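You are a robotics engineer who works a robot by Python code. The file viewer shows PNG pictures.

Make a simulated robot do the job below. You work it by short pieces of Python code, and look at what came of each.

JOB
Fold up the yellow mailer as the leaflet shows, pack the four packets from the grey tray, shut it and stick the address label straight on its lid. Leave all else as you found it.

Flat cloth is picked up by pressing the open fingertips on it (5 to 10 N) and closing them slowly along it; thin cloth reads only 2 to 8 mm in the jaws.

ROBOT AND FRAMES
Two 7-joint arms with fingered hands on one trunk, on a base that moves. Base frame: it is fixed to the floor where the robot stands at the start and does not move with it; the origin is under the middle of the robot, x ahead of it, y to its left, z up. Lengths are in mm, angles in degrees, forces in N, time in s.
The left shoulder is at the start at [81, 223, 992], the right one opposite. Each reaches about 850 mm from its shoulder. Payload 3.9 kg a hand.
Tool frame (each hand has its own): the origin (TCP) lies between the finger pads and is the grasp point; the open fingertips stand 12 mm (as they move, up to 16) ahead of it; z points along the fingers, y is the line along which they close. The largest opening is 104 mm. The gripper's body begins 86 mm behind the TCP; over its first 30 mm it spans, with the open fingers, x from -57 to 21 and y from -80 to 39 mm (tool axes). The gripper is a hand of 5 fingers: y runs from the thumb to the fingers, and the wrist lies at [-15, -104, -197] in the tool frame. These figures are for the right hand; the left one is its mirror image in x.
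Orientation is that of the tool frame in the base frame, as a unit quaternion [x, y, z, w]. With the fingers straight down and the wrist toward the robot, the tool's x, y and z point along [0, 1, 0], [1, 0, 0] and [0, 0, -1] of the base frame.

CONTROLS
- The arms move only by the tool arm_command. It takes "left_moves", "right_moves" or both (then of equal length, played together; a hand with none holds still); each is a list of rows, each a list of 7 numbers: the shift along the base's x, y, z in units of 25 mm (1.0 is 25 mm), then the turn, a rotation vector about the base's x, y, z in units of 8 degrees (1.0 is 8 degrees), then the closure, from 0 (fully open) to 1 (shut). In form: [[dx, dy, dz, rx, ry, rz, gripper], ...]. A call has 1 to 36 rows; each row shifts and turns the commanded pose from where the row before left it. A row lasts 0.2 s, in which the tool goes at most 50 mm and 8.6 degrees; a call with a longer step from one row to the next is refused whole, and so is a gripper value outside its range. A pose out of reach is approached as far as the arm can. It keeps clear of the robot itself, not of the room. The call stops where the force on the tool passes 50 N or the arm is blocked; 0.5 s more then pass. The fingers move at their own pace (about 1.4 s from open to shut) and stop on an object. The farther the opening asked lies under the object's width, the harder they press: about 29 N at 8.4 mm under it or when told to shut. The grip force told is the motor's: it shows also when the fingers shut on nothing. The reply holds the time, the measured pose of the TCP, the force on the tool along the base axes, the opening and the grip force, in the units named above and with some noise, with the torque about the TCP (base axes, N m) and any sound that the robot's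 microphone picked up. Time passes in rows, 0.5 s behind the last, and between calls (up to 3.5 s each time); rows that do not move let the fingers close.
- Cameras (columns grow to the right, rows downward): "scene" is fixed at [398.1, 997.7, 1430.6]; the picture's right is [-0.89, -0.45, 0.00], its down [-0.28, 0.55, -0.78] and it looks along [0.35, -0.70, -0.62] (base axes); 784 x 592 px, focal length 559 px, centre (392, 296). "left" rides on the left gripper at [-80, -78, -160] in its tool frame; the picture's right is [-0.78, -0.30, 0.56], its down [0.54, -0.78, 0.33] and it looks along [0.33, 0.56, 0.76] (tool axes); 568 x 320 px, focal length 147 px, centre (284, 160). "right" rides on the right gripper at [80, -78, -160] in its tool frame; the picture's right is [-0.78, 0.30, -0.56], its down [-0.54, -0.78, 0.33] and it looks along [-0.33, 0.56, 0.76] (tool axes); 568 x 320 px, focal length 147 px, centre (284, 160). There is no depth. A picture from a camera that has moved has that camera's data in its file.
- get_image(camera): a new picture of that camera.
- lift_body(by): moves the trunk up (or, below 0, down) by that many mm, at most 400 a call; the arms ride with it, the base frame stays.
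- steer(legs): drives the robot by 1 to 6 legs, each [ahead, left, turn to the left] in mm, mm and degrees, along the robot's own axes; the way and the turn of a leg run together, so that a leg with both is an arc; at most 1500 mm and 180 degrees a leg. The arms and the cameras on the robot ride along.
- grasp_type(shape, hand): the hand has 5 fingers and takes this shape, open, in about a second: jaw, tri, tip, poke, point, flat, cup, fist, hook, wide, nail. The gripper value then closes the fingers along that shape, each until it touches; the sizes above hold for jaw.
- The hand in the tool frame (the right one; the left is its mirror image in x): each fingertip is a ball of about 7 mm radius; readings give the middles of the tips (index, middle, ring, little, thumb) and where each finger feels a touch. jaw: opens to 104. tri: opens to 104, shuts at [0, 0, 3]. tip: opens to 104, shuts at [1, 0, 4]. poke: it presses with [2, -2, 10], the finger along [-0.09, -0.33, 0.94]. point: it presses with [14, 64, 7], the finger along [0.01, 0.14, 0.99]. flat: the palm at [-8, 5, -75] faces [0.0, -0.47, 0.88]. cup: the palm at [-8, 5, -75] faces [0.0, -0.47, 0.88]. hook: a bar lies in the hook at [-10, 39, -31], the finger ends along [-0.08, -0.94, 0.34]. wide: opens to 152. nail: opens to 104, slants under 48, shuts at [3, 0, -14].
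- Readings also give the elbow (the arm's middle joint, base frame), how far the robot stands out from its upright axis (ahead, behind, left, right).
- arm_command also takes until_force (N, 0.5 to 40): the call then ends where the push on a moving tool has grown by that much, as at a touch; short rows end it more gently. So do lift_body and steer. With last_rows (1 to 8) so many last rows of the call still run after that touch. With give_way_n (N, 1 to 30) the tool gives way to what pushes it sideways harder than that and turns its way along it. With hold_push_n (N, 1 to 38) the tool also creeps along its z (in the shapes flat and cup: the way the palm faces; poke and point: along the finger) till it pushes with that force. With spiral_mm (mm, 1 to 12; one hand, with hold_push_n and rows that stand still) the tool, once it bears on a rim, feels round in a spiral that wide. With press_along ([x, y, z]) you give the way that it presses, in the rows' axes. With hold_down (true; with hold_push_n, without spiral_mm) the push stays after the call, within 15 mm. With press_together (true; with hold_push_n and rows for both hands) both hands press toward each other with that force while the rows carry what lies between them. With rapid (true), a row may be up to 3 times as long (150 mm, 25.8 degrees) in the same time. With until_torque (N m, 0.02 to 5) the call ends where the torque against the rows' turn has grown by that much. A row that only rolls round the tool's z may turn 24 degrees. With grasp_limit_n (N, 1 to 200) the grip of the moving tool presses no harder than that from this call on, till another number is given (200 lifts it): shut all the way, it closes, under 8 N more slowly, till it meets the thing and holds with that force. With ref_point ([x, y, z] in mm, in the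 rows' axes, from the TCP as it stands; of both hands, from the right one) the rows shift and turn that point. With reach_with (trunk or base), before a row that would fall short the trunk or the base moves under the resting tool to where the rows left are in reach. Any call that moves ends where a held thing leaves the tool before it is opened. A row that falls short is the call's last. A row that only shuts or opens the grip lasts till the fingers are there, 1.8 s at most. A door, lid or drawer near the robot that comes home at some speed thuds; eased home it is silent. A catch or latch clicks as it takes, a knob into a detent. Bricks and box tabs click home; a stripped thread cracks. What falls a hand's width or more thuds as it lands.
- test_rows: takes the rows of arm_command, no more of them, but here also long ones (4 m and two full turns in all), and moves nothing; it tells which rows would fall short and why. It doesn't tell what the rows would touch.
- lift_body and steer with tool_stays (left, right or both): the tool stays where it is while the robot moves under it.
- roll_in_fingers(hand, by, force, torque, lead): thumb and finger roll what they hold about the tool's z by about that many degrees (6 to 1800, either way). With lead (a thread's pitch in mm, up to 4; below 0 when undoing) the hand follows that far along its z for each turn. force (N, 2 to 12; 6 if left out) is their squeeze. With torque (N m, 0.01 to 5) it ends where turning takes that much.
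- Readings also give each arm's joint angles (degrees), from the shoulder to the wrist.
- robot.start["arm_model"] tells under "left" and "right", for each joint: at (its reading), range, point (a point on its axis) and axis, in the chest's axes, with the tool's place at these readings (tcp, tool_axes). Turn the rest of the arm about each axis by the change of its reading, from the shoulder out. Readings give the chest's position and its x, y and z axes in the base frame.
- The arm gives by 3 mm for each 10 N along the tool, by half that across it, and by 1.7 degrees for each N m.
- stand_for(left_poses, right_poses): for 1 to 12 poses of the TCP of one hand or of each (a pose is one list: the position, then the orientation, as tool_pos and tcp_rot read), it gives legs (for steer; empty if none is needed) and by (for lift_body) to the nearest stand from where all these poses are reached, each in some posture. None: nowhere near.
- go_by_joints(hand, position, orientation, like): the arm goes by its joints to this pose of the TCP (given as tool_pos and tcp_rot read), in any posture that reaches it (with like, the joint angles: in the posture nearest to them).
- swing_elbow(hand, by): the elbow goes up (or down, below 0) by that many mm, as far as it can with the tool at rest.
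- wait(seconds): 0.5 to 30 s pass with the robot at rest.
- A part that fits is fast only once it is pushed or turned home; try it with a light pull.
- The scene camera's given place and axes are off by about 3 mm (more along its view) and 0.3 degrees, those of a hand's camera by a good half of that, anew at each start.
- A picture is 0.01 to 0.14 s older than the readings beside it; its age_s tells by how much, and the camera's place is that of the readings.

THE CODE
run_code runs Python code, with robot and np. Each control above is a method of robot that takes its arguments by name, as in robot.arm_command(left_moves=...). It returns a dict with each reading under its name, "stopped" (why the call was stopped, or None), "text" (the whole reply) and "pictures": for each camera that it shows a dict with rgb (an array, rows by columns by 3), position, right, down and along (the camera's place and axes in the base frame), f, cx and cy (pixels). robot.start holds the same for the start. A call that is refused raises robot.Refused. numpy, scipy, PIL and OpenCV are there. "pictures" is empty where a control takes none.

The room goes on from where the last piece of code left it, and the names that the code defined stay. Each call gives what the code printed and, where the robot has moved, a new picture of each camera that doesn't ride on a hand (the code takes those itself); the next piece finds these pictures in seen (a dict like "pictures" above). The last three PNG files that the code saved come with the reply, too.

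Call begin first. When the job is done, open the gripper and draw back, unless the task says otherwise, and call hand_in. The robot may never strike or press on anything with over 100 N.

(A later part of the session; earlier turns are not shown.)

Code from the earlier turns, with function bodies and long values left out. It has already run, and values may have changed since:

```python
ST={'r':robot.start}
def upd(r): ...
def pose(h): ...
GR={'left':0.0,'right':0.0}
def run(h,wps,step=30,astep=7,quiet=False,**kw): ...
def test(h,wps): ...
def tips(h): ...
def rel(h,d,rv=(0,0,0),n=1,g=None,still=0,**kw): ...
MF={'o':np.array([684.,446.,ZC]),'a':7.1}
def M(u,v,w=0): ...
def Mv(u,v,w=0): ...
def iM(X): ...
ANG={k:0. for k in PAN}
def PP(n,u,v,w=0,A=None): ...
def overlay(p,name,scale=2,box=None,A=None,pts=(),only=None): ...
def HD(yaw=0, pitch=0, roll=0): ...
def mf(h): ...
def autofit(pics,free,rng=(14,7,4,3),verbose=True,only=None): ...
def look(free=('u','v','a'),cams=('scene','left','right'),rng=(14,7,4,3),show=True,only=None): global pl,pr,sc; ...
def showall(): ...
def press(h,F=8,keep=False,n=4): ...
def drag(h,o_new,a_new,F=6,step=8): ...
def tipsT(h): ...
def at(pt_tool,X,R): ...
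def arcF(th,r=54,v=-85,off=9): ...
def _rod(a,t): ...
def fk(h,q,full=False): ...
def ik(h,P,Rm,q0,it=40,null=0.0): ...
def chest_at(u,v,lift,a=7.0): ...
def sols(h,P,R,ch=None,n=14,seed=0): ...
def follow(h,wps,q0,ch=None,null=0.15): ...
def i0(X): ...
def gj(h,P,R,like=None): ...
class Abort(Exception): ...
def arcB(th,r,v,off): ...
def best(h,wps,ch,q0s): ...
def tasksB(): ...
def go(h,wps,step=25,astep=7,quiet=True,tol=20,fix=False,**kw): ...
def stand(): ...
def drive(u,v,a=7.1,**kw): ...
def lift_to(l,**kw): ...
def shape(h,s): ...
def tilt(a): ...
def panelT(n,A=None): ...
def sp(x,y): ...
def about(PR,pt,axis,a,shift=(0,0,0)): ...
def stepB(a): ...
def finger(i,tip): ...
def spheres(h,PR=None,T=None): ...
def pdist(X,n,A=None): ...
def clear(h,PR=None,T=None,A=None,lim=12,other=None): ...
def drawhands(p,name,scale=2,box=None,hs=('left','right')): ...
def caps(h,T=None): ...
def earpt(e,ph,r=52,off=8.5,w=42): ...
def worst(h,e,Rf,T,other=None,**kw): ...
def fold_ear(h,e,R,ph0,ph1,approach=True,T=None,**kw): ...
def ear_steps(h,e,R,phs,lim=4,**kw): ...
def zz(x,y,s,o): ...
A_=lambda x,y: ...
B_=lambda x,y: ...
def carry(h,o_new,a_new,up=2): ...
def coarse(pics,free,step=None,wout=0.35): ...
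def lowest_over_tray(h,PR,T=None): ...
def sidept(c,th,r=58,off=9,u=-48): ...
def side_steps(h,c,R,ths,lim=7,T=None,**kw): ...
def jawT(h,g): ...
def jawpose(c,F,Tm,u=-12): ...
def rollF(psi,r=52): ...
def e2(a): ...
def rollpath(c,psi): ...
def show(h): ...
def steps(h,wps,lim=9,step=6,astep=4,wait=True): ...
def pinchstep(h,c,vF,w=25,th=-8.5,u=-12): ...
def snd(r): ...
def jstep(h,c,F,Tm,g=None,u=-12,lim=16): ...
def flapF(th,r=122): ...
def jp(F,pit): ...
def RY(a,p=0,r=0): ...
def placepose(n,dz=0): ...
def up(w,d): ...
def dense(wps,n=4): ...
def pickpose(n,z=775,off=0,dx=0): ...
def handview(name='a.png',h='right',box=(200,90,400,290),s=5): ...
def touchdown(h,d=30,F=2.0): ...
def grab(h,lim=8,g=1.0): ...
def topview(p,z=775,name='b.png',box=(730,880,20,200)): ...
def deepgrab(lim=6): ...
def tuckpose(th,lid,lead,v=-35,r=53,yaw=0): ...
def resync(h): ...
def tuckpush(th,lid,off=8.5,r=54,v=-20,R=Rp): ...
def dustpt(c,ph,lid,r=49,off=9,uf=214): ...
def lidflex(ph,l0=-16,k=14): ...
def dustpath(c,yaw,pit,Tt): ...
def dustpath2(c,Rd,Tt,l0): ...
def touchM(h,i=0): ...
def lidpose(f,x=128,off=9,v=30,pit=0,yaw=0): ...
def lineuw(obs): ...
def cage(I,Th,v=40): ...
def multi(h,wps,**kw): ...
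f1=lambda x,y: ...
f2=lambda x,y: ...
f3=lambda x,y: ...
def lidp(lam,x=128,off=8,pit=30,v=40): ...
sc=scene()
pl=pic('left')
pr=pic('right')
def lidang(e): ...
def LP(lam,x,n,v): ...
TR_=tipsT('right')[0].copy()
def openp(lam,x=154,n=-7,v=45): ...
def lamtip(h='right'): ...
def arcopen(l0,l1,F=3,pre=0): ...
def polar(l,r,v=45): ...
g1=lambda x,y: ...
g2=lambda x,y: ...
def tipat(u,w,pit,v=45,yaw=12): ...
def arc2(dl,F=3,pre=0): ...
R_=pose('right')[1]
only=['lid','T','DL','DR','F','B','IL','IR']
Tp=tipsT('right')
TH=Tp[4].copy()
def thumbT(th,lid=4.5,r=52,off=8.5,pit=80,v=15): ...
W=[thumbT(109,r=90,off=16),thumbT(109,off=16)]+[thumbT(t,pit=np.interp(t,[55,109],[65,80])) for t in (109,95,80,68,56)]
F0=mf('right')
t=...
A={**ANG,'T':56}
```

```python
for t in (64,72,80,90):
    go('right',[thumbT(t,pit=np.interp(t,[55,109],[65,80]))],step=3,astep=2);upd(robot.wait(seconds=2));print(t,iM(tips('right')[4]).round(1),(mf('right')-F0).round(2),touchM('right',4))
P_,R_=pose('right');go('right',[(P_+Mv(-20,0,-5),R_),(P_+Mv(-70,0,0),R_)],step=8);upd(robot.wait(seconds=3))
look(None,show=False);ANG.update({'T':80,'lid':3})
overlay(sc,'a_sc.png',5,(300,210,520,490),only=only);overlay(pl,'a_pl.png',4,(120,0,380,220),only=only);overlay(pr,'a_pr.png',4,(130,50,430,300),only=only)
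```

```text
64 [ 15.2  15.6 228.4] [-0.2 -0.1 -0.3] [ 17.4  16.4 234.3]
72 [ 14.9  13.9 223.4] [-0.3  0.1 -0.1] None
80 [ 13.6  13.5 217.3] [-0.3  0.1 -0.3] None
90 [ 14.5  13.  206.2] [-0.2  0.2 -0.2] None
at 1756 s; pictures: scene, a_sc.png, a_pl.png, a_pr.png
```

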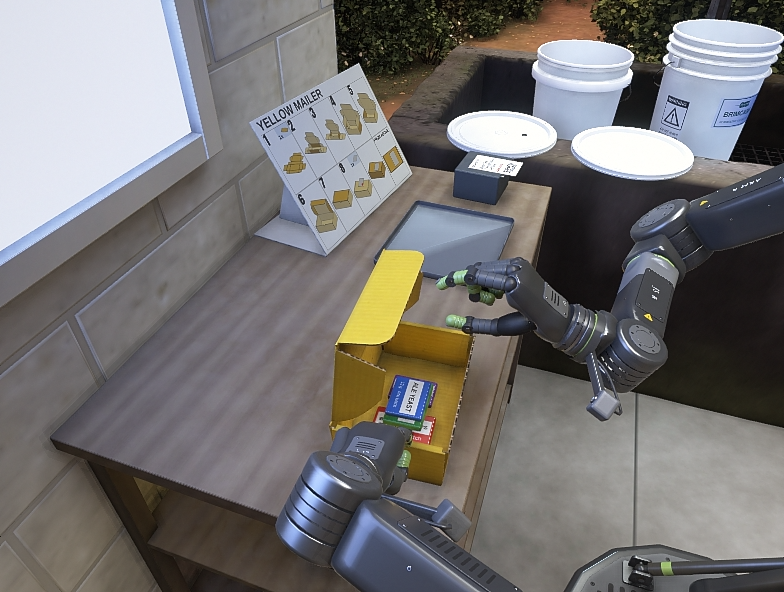

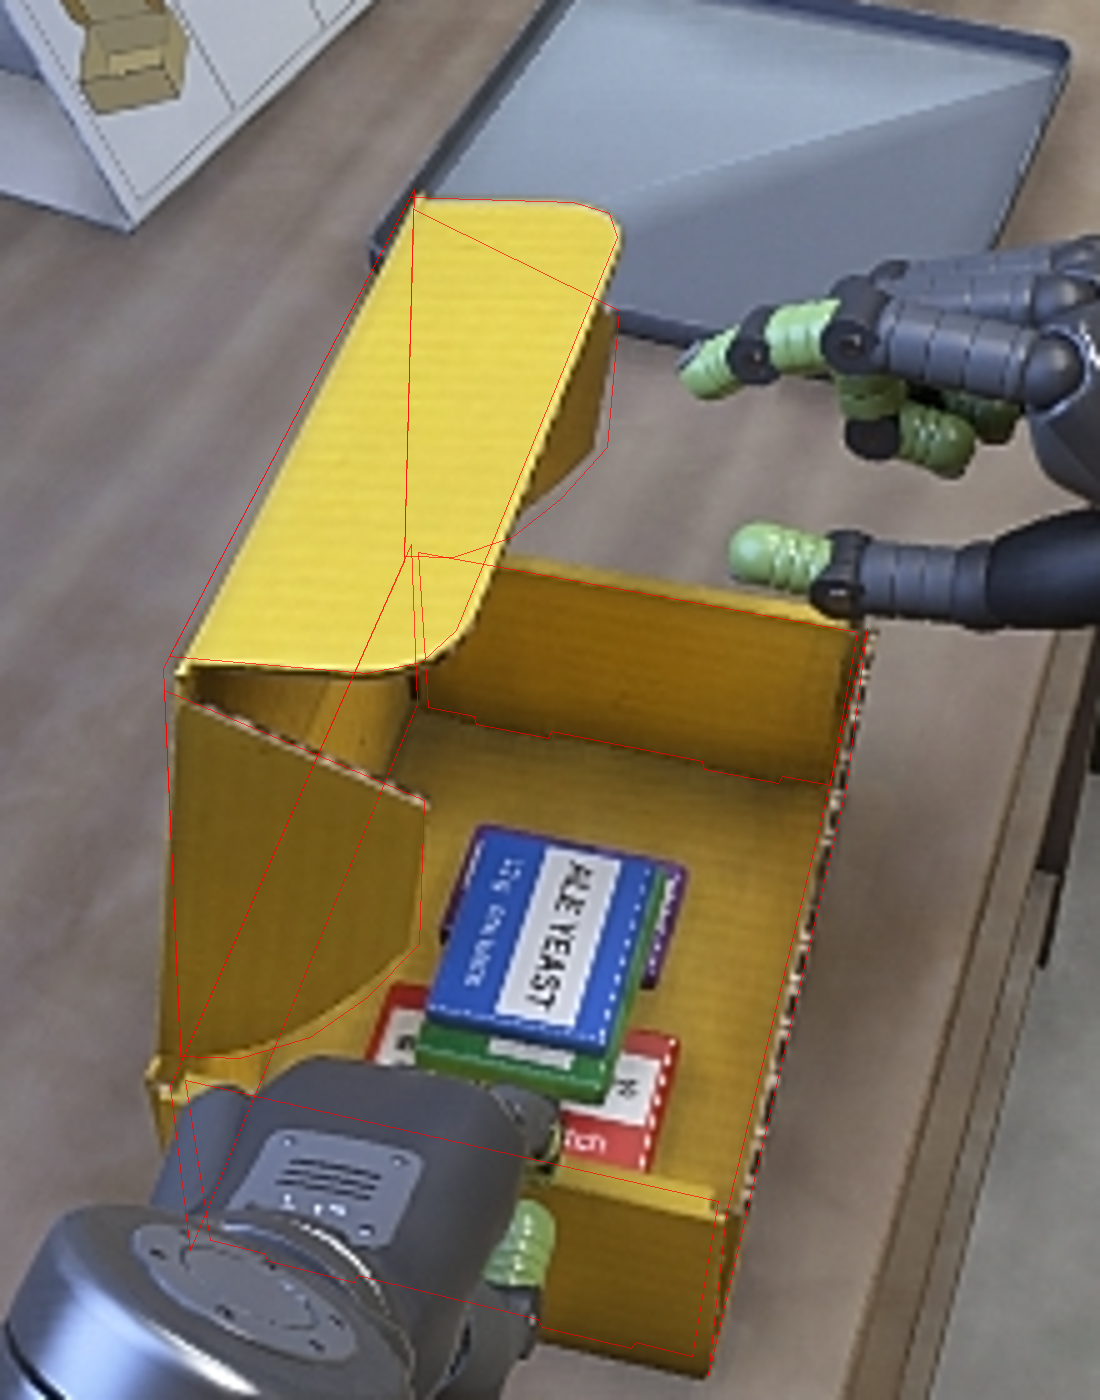

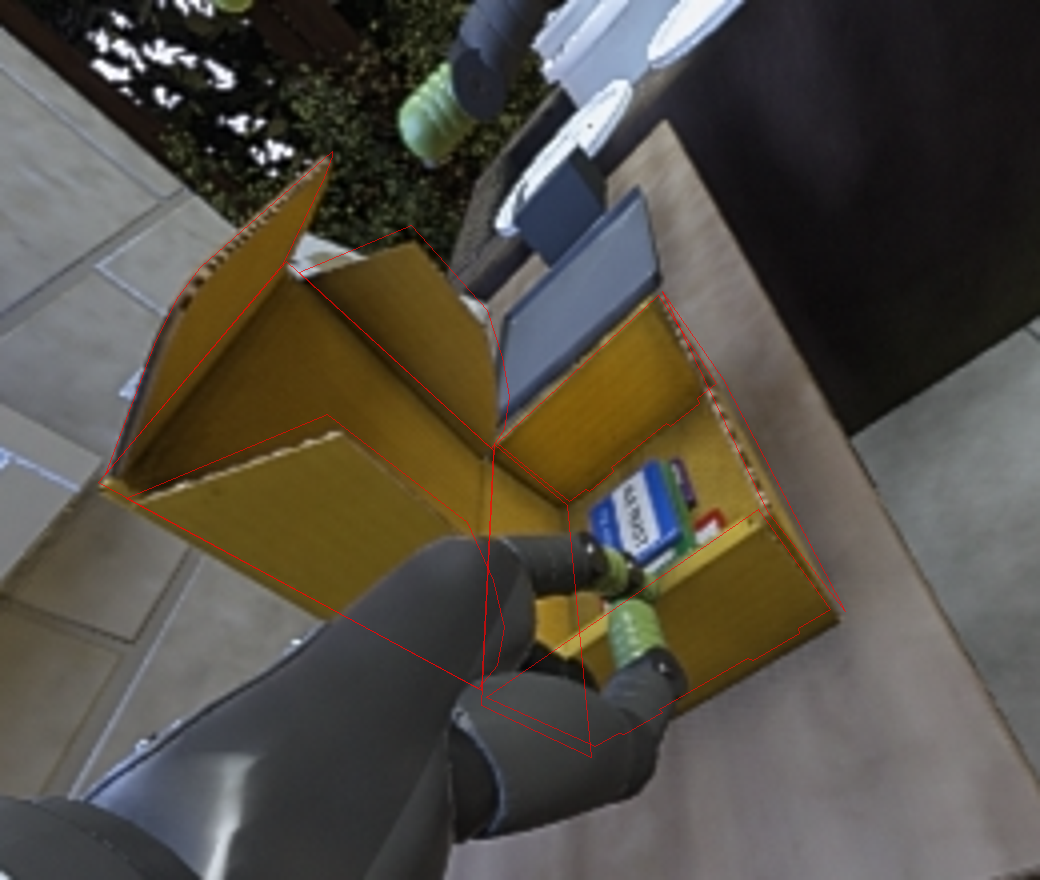

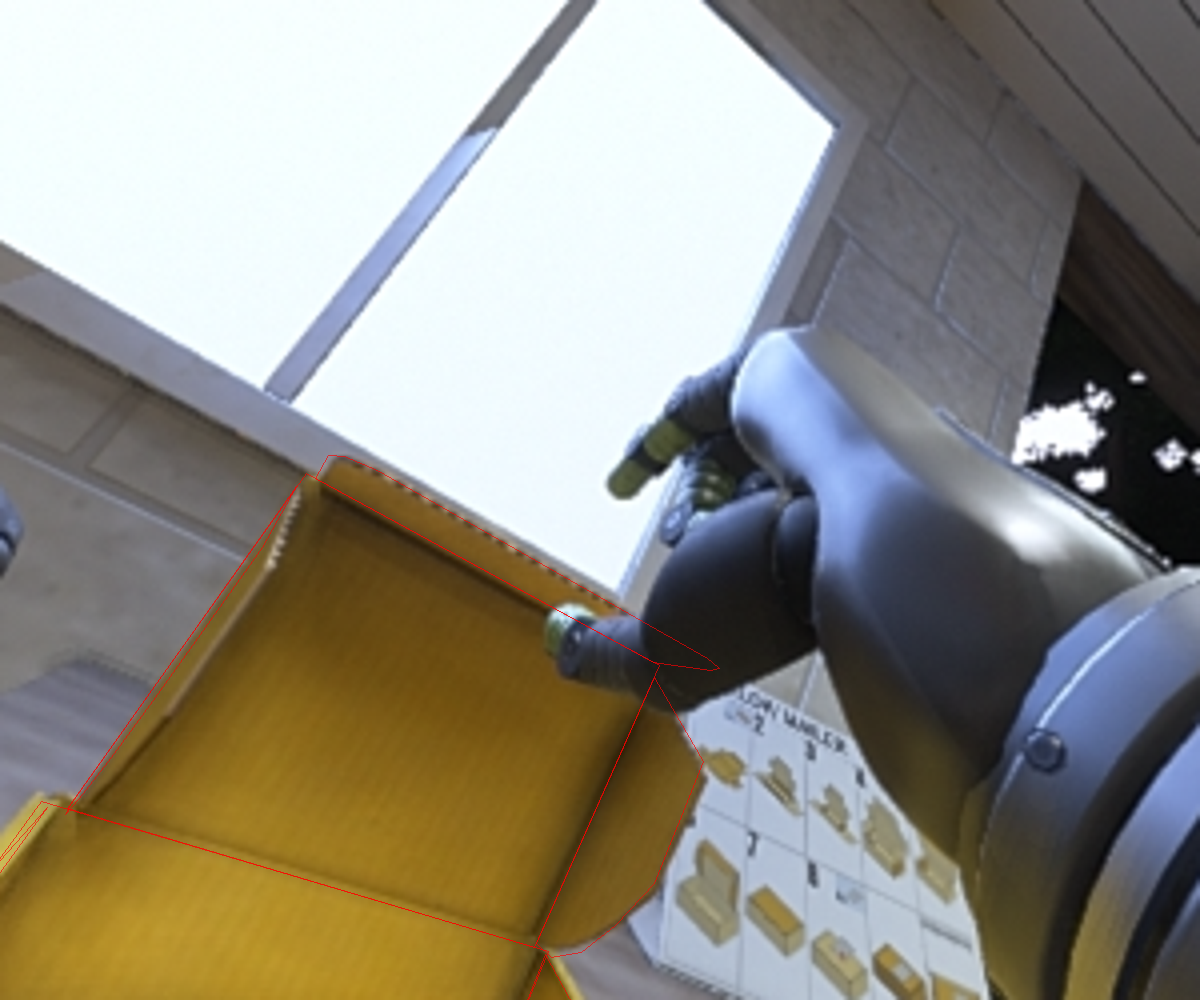

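```python
ANG.update({'T':79,'lid':4.5,'DL':98,'DR':93})
shape('right','point')
r=rel('left',(0,0,6),n=3);print(r['stopped']);r=rel('left',(0,0,30),n=4);print(r['stopped'])
P_,R_=pose('left');go('left',[(P_+Mv(-50,45,25),R_)],step=15)
TL_=tipsT('left')[0].copy();TR_=tipsT('right')[0].copy();print(TL_,TR_)
TT={'L':TL_,'R':TR_};HH={'L':'left','R':'right'}
def flapin(c,ph,lid=4.5,r=50,off=8.5,uf=240,pit=52,yaw=6):
    s=1 if c=='L' else -1
    return at(TT[c],PP('D'+c,uf,s*(105.5+r),off,{**ANG,'D'+c:ph,'lid':lid}),HD(-s*yaw,pit))
for c in 'LR':
    W=[flapin(c,100,r=100,off=16),flapin(c,100,off=16)]+[flapin(c,p) for p in (95,80,65,52)]
    print(c,iM(W[2][0]+W[2][1].apply(TT[c])),test(HH[c],W))
    for p,w in zip((95,95,95,80,65,52),W): print(p,clear(HH[c],w,tipsT(HH[c]),{'D'+c:p},lim=10))
print(clear('left',flapin('L',100,off=16),tipsT('left'),other=spheres('right',flapin('R',100,off=16))))
```

```text
None
None
[-14.   61.8   0.3] [13.1 59.   1.4]
L [ 20.5  92.7 162.8] every row is in reach
left fingertips at the last pose, as now bent (base frame): [[626.0, 621.0, 926.0], [536.0, 637.0, 906.0], [531.0, 651.0, 908.0], [525.0, 663.0, 910.0], [587.0, 613.0, 918.0]]
95 {}
95 {'DL:f0': 7, 'DL:t0': 8}
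95 {'DL:f0': -4, 'DL:t0': -3}
80 {'DL:t0': 1, 'DL:f0': 1}
65 {'DL:t0': 1, 'DL:f0': 5}
52 {'DL:t0': 1, 'DL:f0': 9}
R [ 20.5 -92.7 162.8] every row is in reach
right fingertips at the last pose, as now bent (base frame): [[678.0, 366.0, 925.0], [601.0, 318.0, 909.0], [599.0, 302.0, 911.0], [600.0, 289.0, 913.0], [638.0, 359.0, 921.0]]
95 {}
95 {'DR:f0': 7, 'DR:t0': 8}
95 {'DR:f0': -4, 'DR:t0': -3}
80 {'DR:t0': 1, 'DR:f0': 1}
65 {'DR:t0': 1, 'DR:f0': 5}
52 {'DR:t0': 1, 'DR:f0': 8}
{'DL:f0': 3, 'DL:t0': 4, 'hands:cam/cam': 25}
at 1762 s; pictures: scene
```

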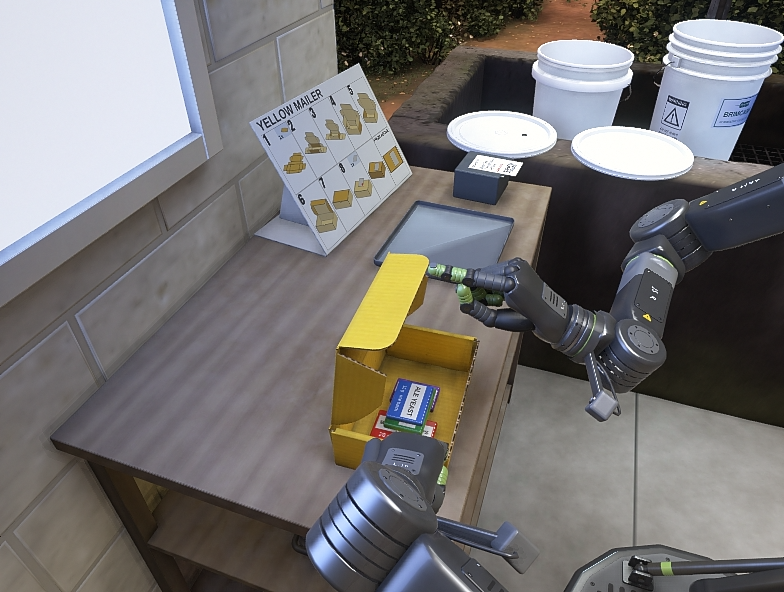

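```python
def tipP(c,u,v,w,pit=52,yaw=8):
    s=1 if c=='L' else -1
    return at(TT[c],M(u,s*v,w),HD(-s*yaw,pit))
go('right',[tipP('R',-60,90,200)],step=15)
go('left',[tipP('L',-75,130,190,30,45),tipP('L',-60,90,200)],step=15)
TL_=tipsT('left')[0].copy();TR_=tipsT('right')[0].copy();print(TL_,TR_)
look(('u','v','a'),show=False);print(MF)
overlay(sc,'a_sc.png',5,(300,230,520,490),only=only);overlay(pl,'a_pl.png',4,(130,50,430,300),only=only);overlay(pr,'a_pr.png',4,(130,50,430,300),only=only)
print(ST['r']['left_joint angles'],ST['r']['right_joint angles'])
```

```text
[-14.   61.8   0.3] [13.1 59.   1.4]
fit o [-55.4  54.3   0. ] a 9.6 {} n 591 med 0.73
{'o': array([623.2, 494.2, 762. ]), 'a': np.float64(9.612185161626195)}
[-10.1, -4.2, -18.8, 122.4, -29.8, -24.5, 19.9] [39.1, 53.2, -78.9, 124.6, -47.5, -61.7, 99.6]
at 1769 s; pictures: scene, a_sc.png, a_pl.png, a_pr.png
```

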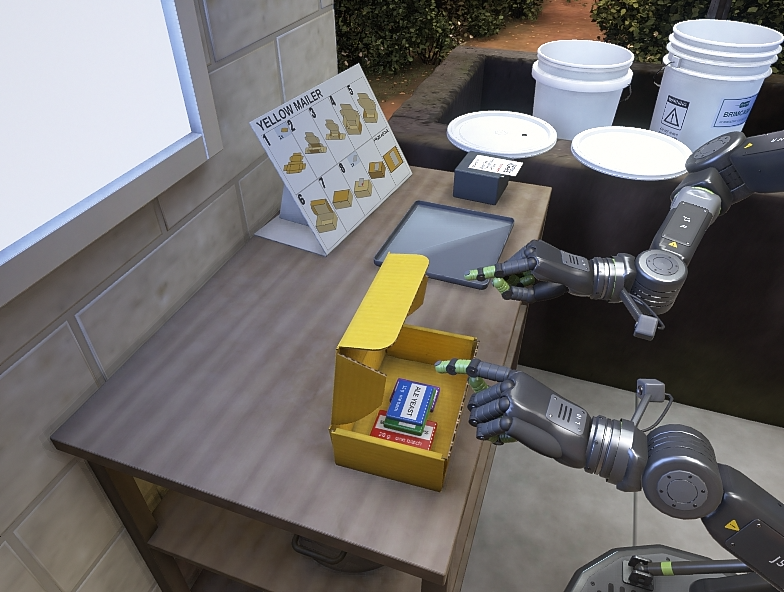

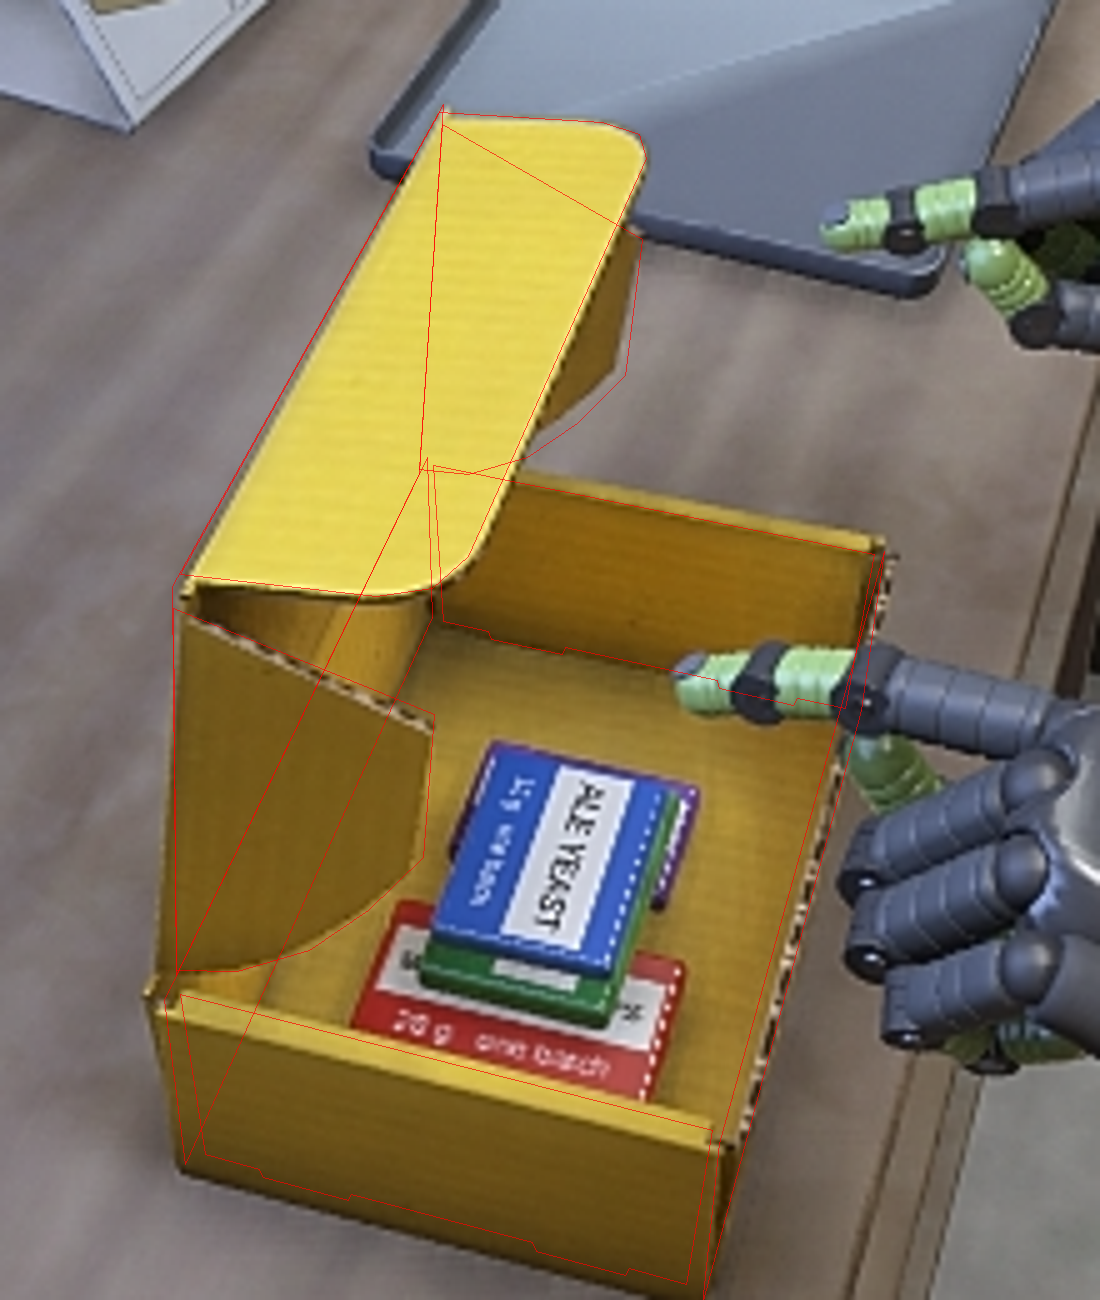

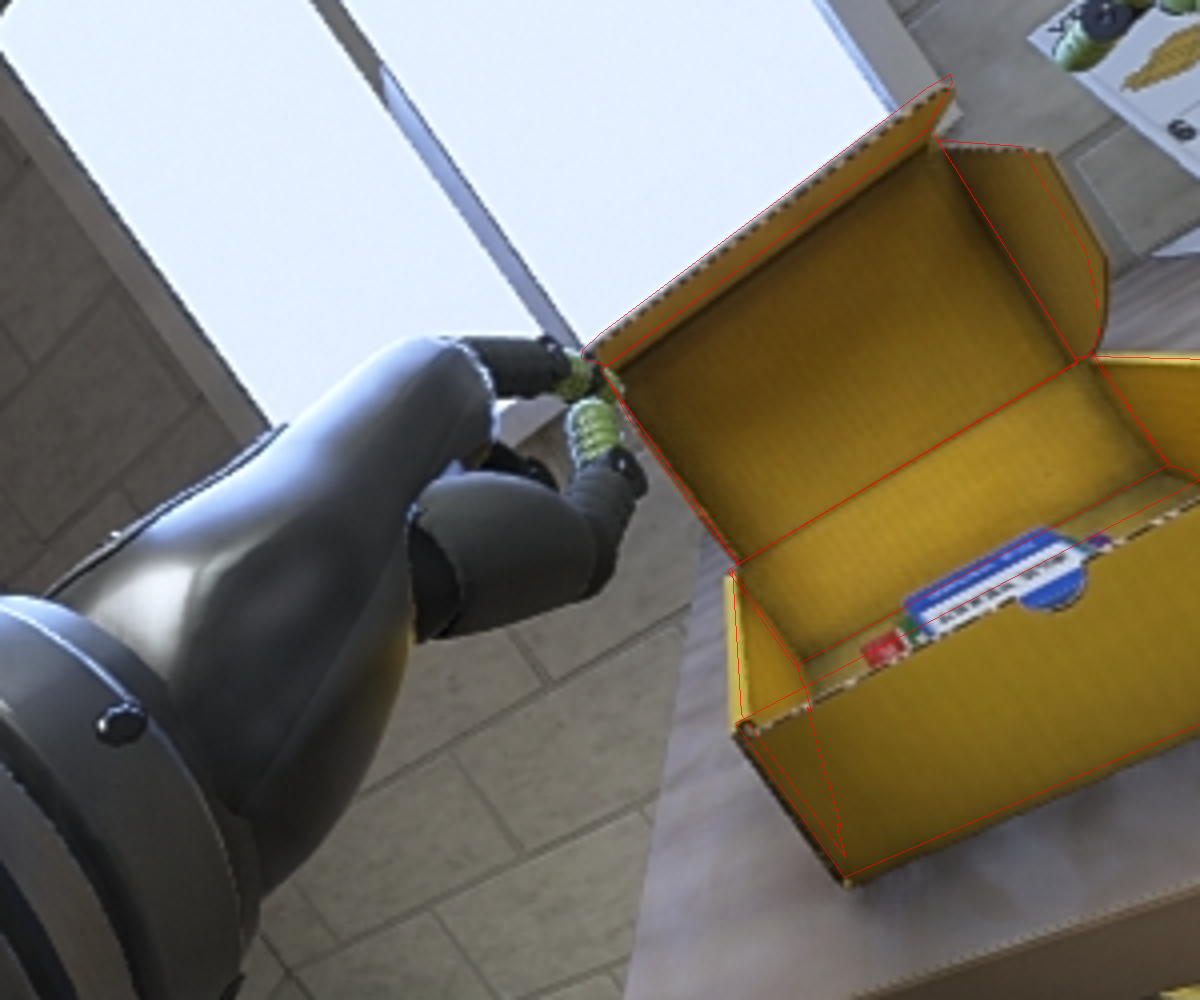

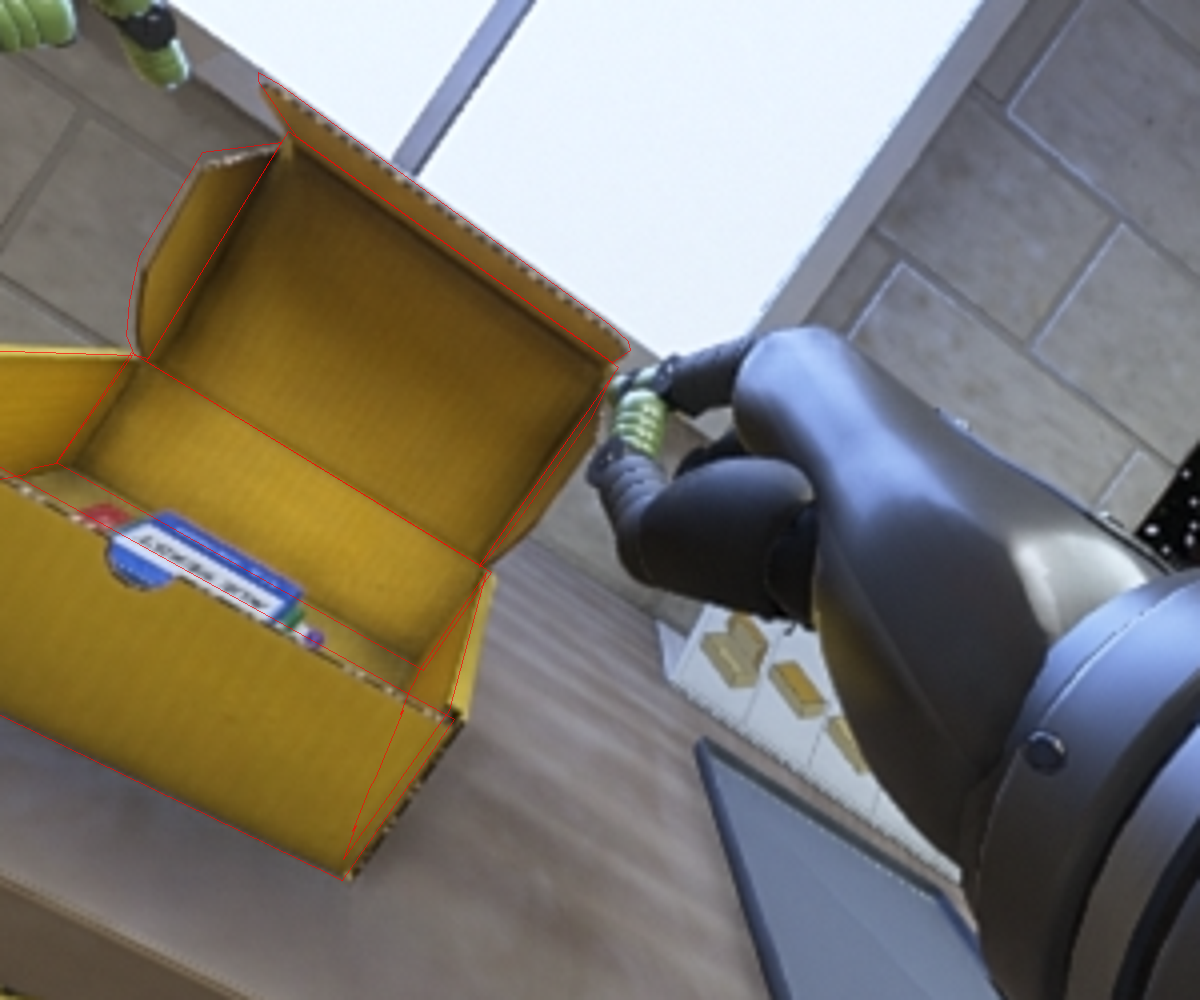

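```python
TT={'L':TL_,'R':TR_}
def both(WL,WR,step=6,astep=4,check=True,**kw):
    if check:
        for h,W in (('left',WL),('right',WR)):
            t=test(h,W)
            if not t.startswith('every row'): raise Abort(h+t)
    cur={h:pose(h) for h in ('left','right')};rows={'left':[],'right':[]}
    for wl,wr in zip(WL,WR):
        d={h:(w[0]-cur[h][0],(w[1]*cur[h][1].inv()).as_rotvec(degrees=True)) for h,w in (('left',wl),('right',wr))}
        n=int(max([1]+[np.ceil(np.linalg.norm(a)/step) for a,b in d.values()]+[np.ceil(np.linalg.norm(b)/astep) for a,b in d.values()]))
        for h,w in (('left',wl),('right',wr)):
            rows[h]+=[[float(x) for x in [*(d[h][0]/n/25),*(d[h][1]/n/8),GR[h]]]]*n;cur[h]=w[:2]
    for i in range(0,len(rows['left']),36):
        r=upd(robot.arm_command(left_moves=rows['left'][i:i+36],right_moves=rows['right'][i:i+36],**kw))
        if r['stopped']: raise Abort(r['stopped'])
    return r
def rep(tag=''):
    print(tag,*[ (iM(tips(h)[0]).round(1).tolist(),(mf(h)-FZ[h]).round(1).tolist(),[i for i,t in enumerate(ST['r'].get(h+'_touch') or []) if t]) for h in ('left','right')])
autofit([sc,pl,pr],['DL','DR','lid','T'],rng=(7,4,3));print(ANG['DL'],ANG['DR'],ANG['lid'],ANG['T'])
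lid0=ANG['lid']
both([flapin('L',101,lid0,r=100,off=14,yaw=8),flapin('L',101,lid0,off=16,yaw=8)],[flapin('R',92,lid0,r=100,off=20,yaw=8),flapin('R',92,lid0,off=18,yaw=8)],step=10)
upd(robot.wait(seconds=2));FZ={h:mf(h) for h in ('left','right')};rep()
for a,b in ((92,90),(82,82),(72,72),(62,62),(53,53)):
    both([flapin('L',a,lid0)],[flapin('R',b,lid0)],step=3);upd(robot.wait(seconds=1.5));rep(a)
look(None,show=False);A={**ANG,'DL':53,'DR':53}
overlay(sc,'a_sc.png',5,(300,230,520,490),only=only,A=A);overlay(pl,'a_pl.png',4,(170,20,470,270),only=only,A=A);overlay(pr,'a_pr.png',4,(100,20,400,270),only=only,A=A)
```

```text
fit o [-55.4  54.3   0. ] a 9.6 {'DL': 98.9, 'DR': 85.6, 'lid': 4.6, 'T': 81.4} n 596 med 0.52
98.85369285075419 85.63901229263116 4.557615750487922 81.36934717794428
 ([21.9, 79.6, 165.8], [0.0, 0.0, 0.0], []) ([20.9, -84.0, 163.6], [0.0, 0.0, 0.0], [])
92 ([21.4, 95.5, 160.8], [0.1, -0.3, -0.4], []) ([19.2, -97.0, 162.2], [0.1, -0.1, 0.0], [])
82 ([20.0, 103.1, 163.5], [0.1, -0.4, -0.2], []) ([19.0, -103.2, 163.1], [-0.1, 0.0, 0.1], [])
72 ([17.3, 112.4, 164.1], [0.2, -0.4, -0.3], [0]) ([20.6, -112.1, 166.0], [-0.1, -0.1, -0.0], [])
62 ([20.5, 122.9, 162.1], [0.1, -0.9, 0.0], [0]) ([24.6, -120.6, 166.8], [-0.2, 1.0, -0.1], [0])
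53 ([23.1, 130.8, 162.8], [-0.1, -0.8, -0.1], [0]) ([25.6, -127.4, 164.0], [-0.4, 0.3, -0.2], [0])
at 1789 s; pictures: scene, a_sc.png, a_pl.png, a_pr.png
```

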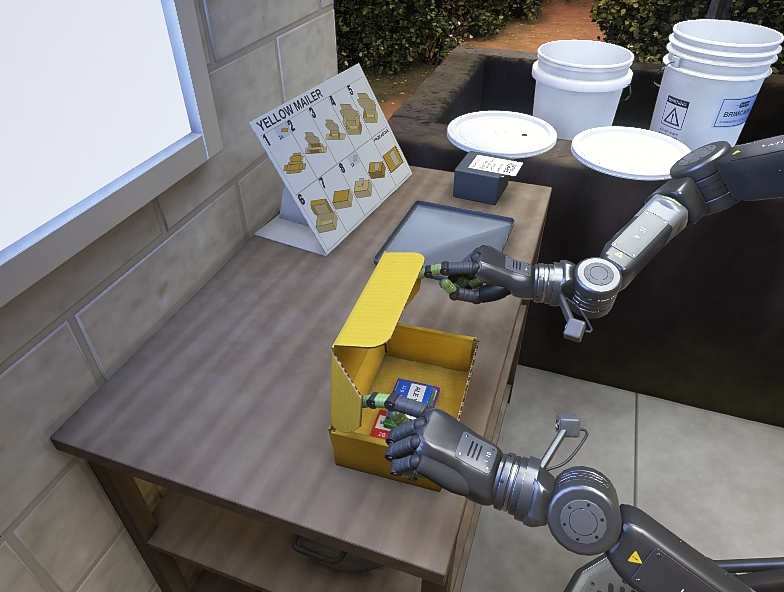

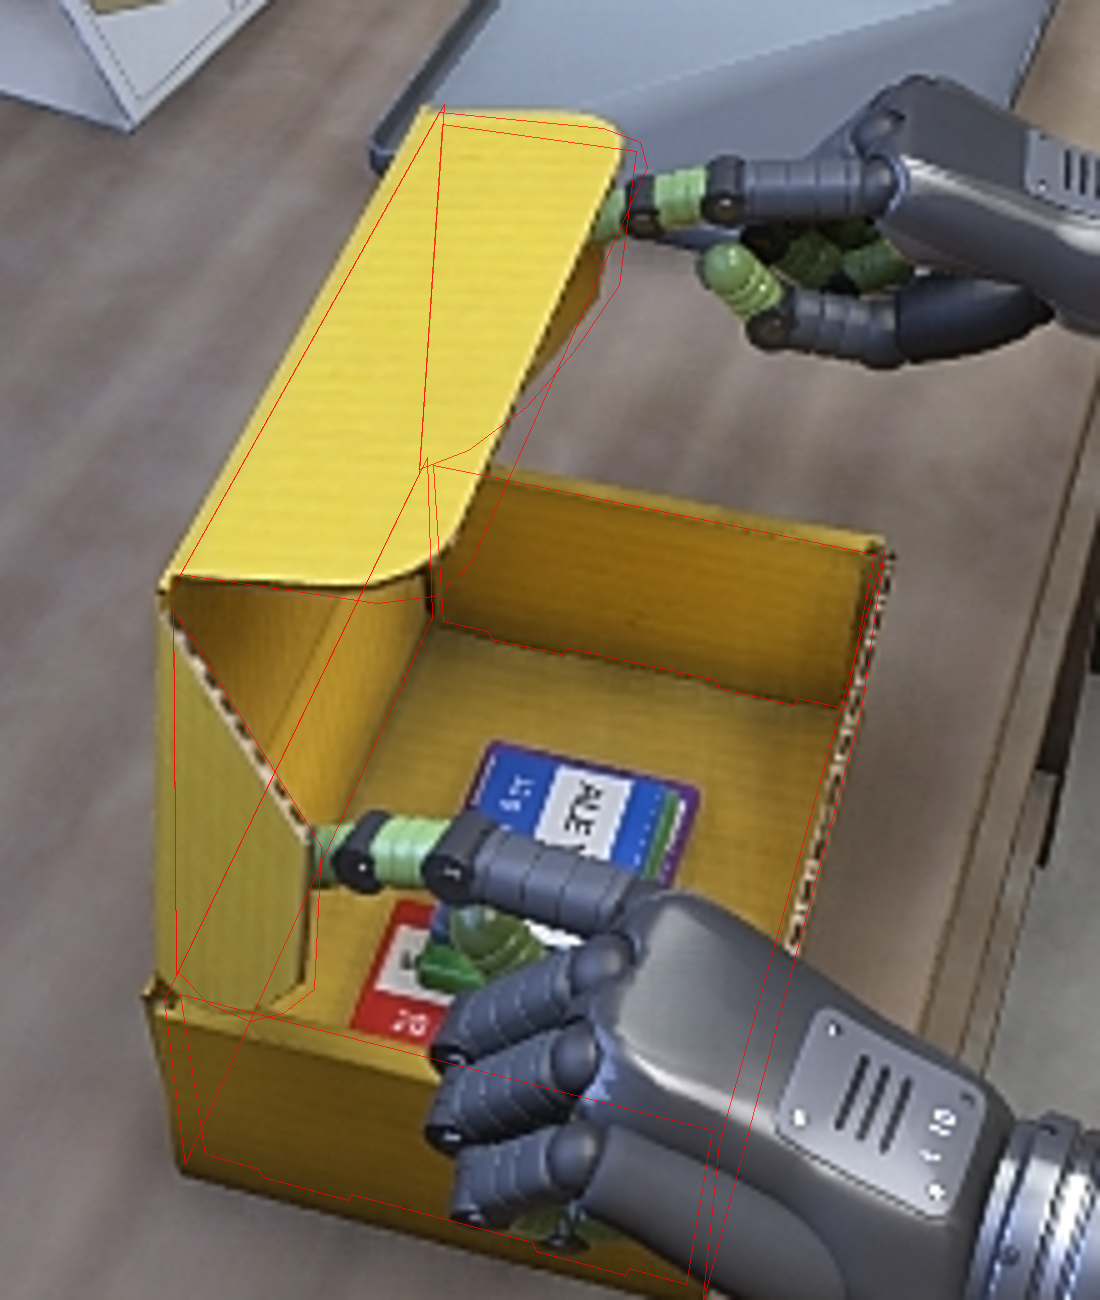

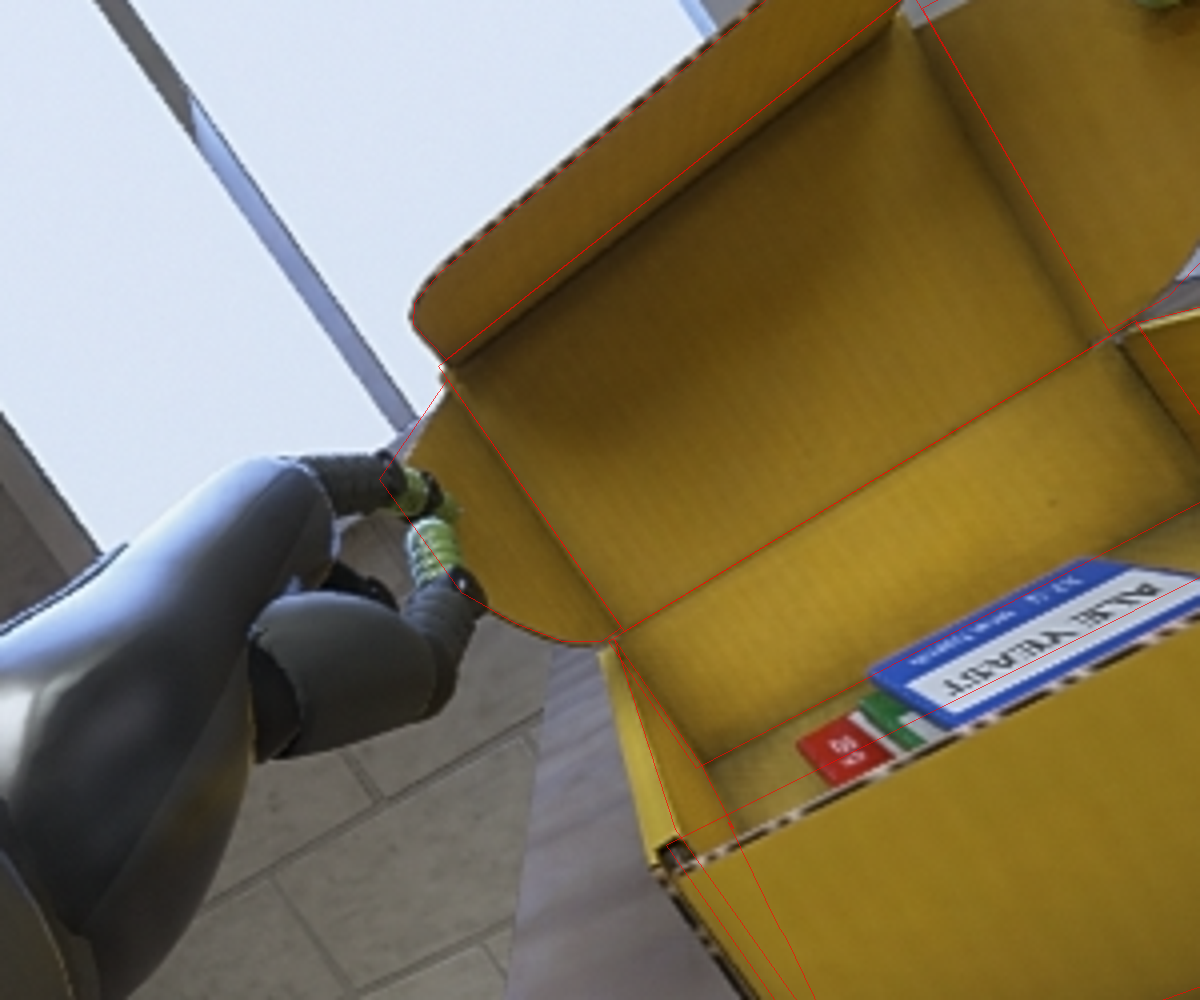

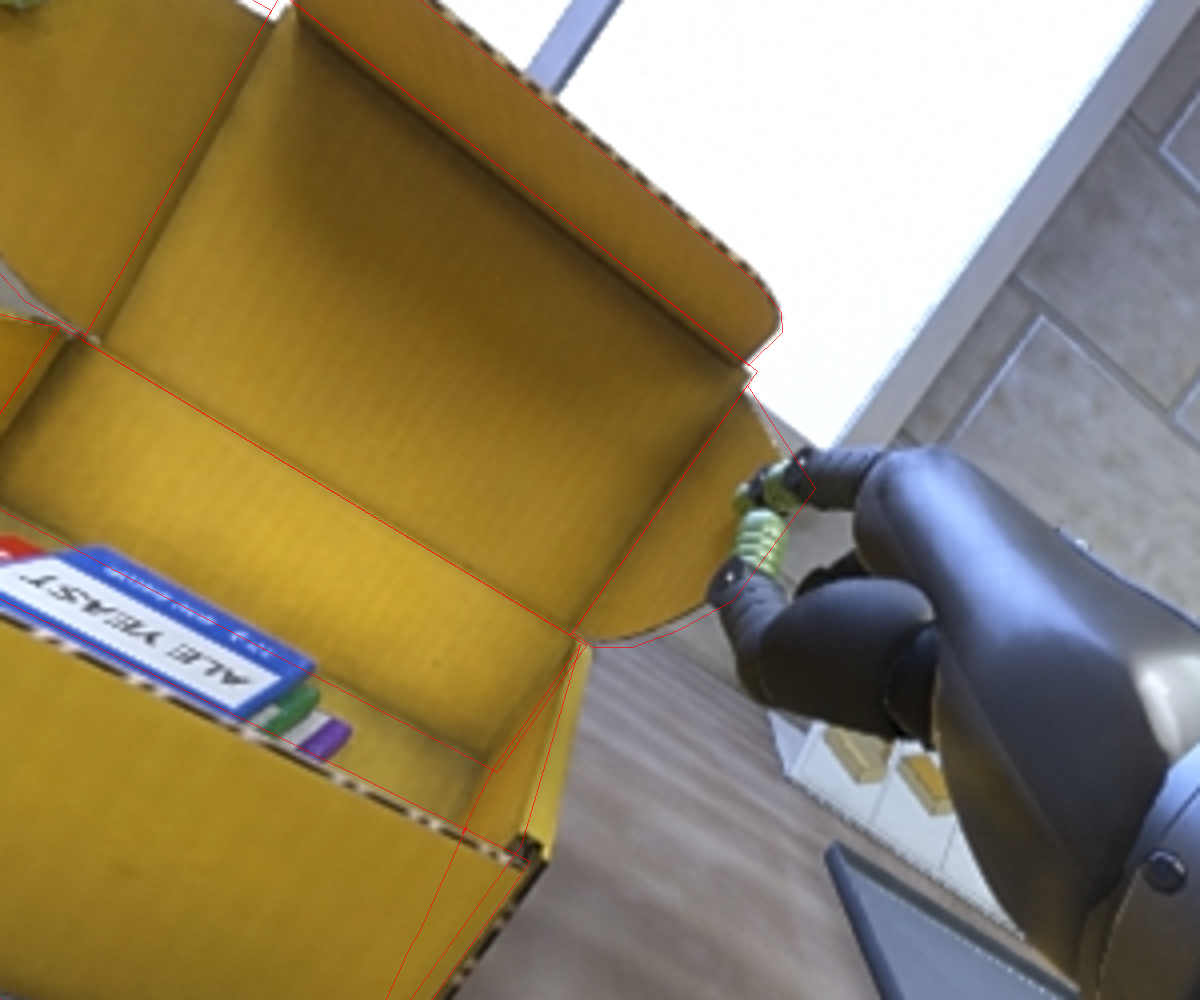

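```python
both([flapin('L',68,lid0),flapin('L',82,lid0),flapin('L',82,lid0,r=110)],[flapin('R',68,lid0),flapin('R',82,lid0),flapin('R',82,lid0,r=110)],step=5)
upd(robot.wait(seconds=4));ANG.update({'DL':72,'DR':74})
look(('DL','DR','lid','T'),rng=(12,7,4,3),show=False)
overlay(sc,'a_sc.png',5,(300,230,520,490),only=only);overlay(pl,'a_pl.png',4,(170,20,470,270),only=only);overlay(pr,'a_pr.png',4,(100,20,400,270),only=only)
```

```text
fit o [-55.4  54.3   0. ] a 9.6 {'DL': 71.7, 'DR': 70.0, 'lid': 3.7, 'T': 80.4} n 563 med 1.06
at 1797 s; pictures: scene, a_sc.png, a_pl.png, a_pr.png
```

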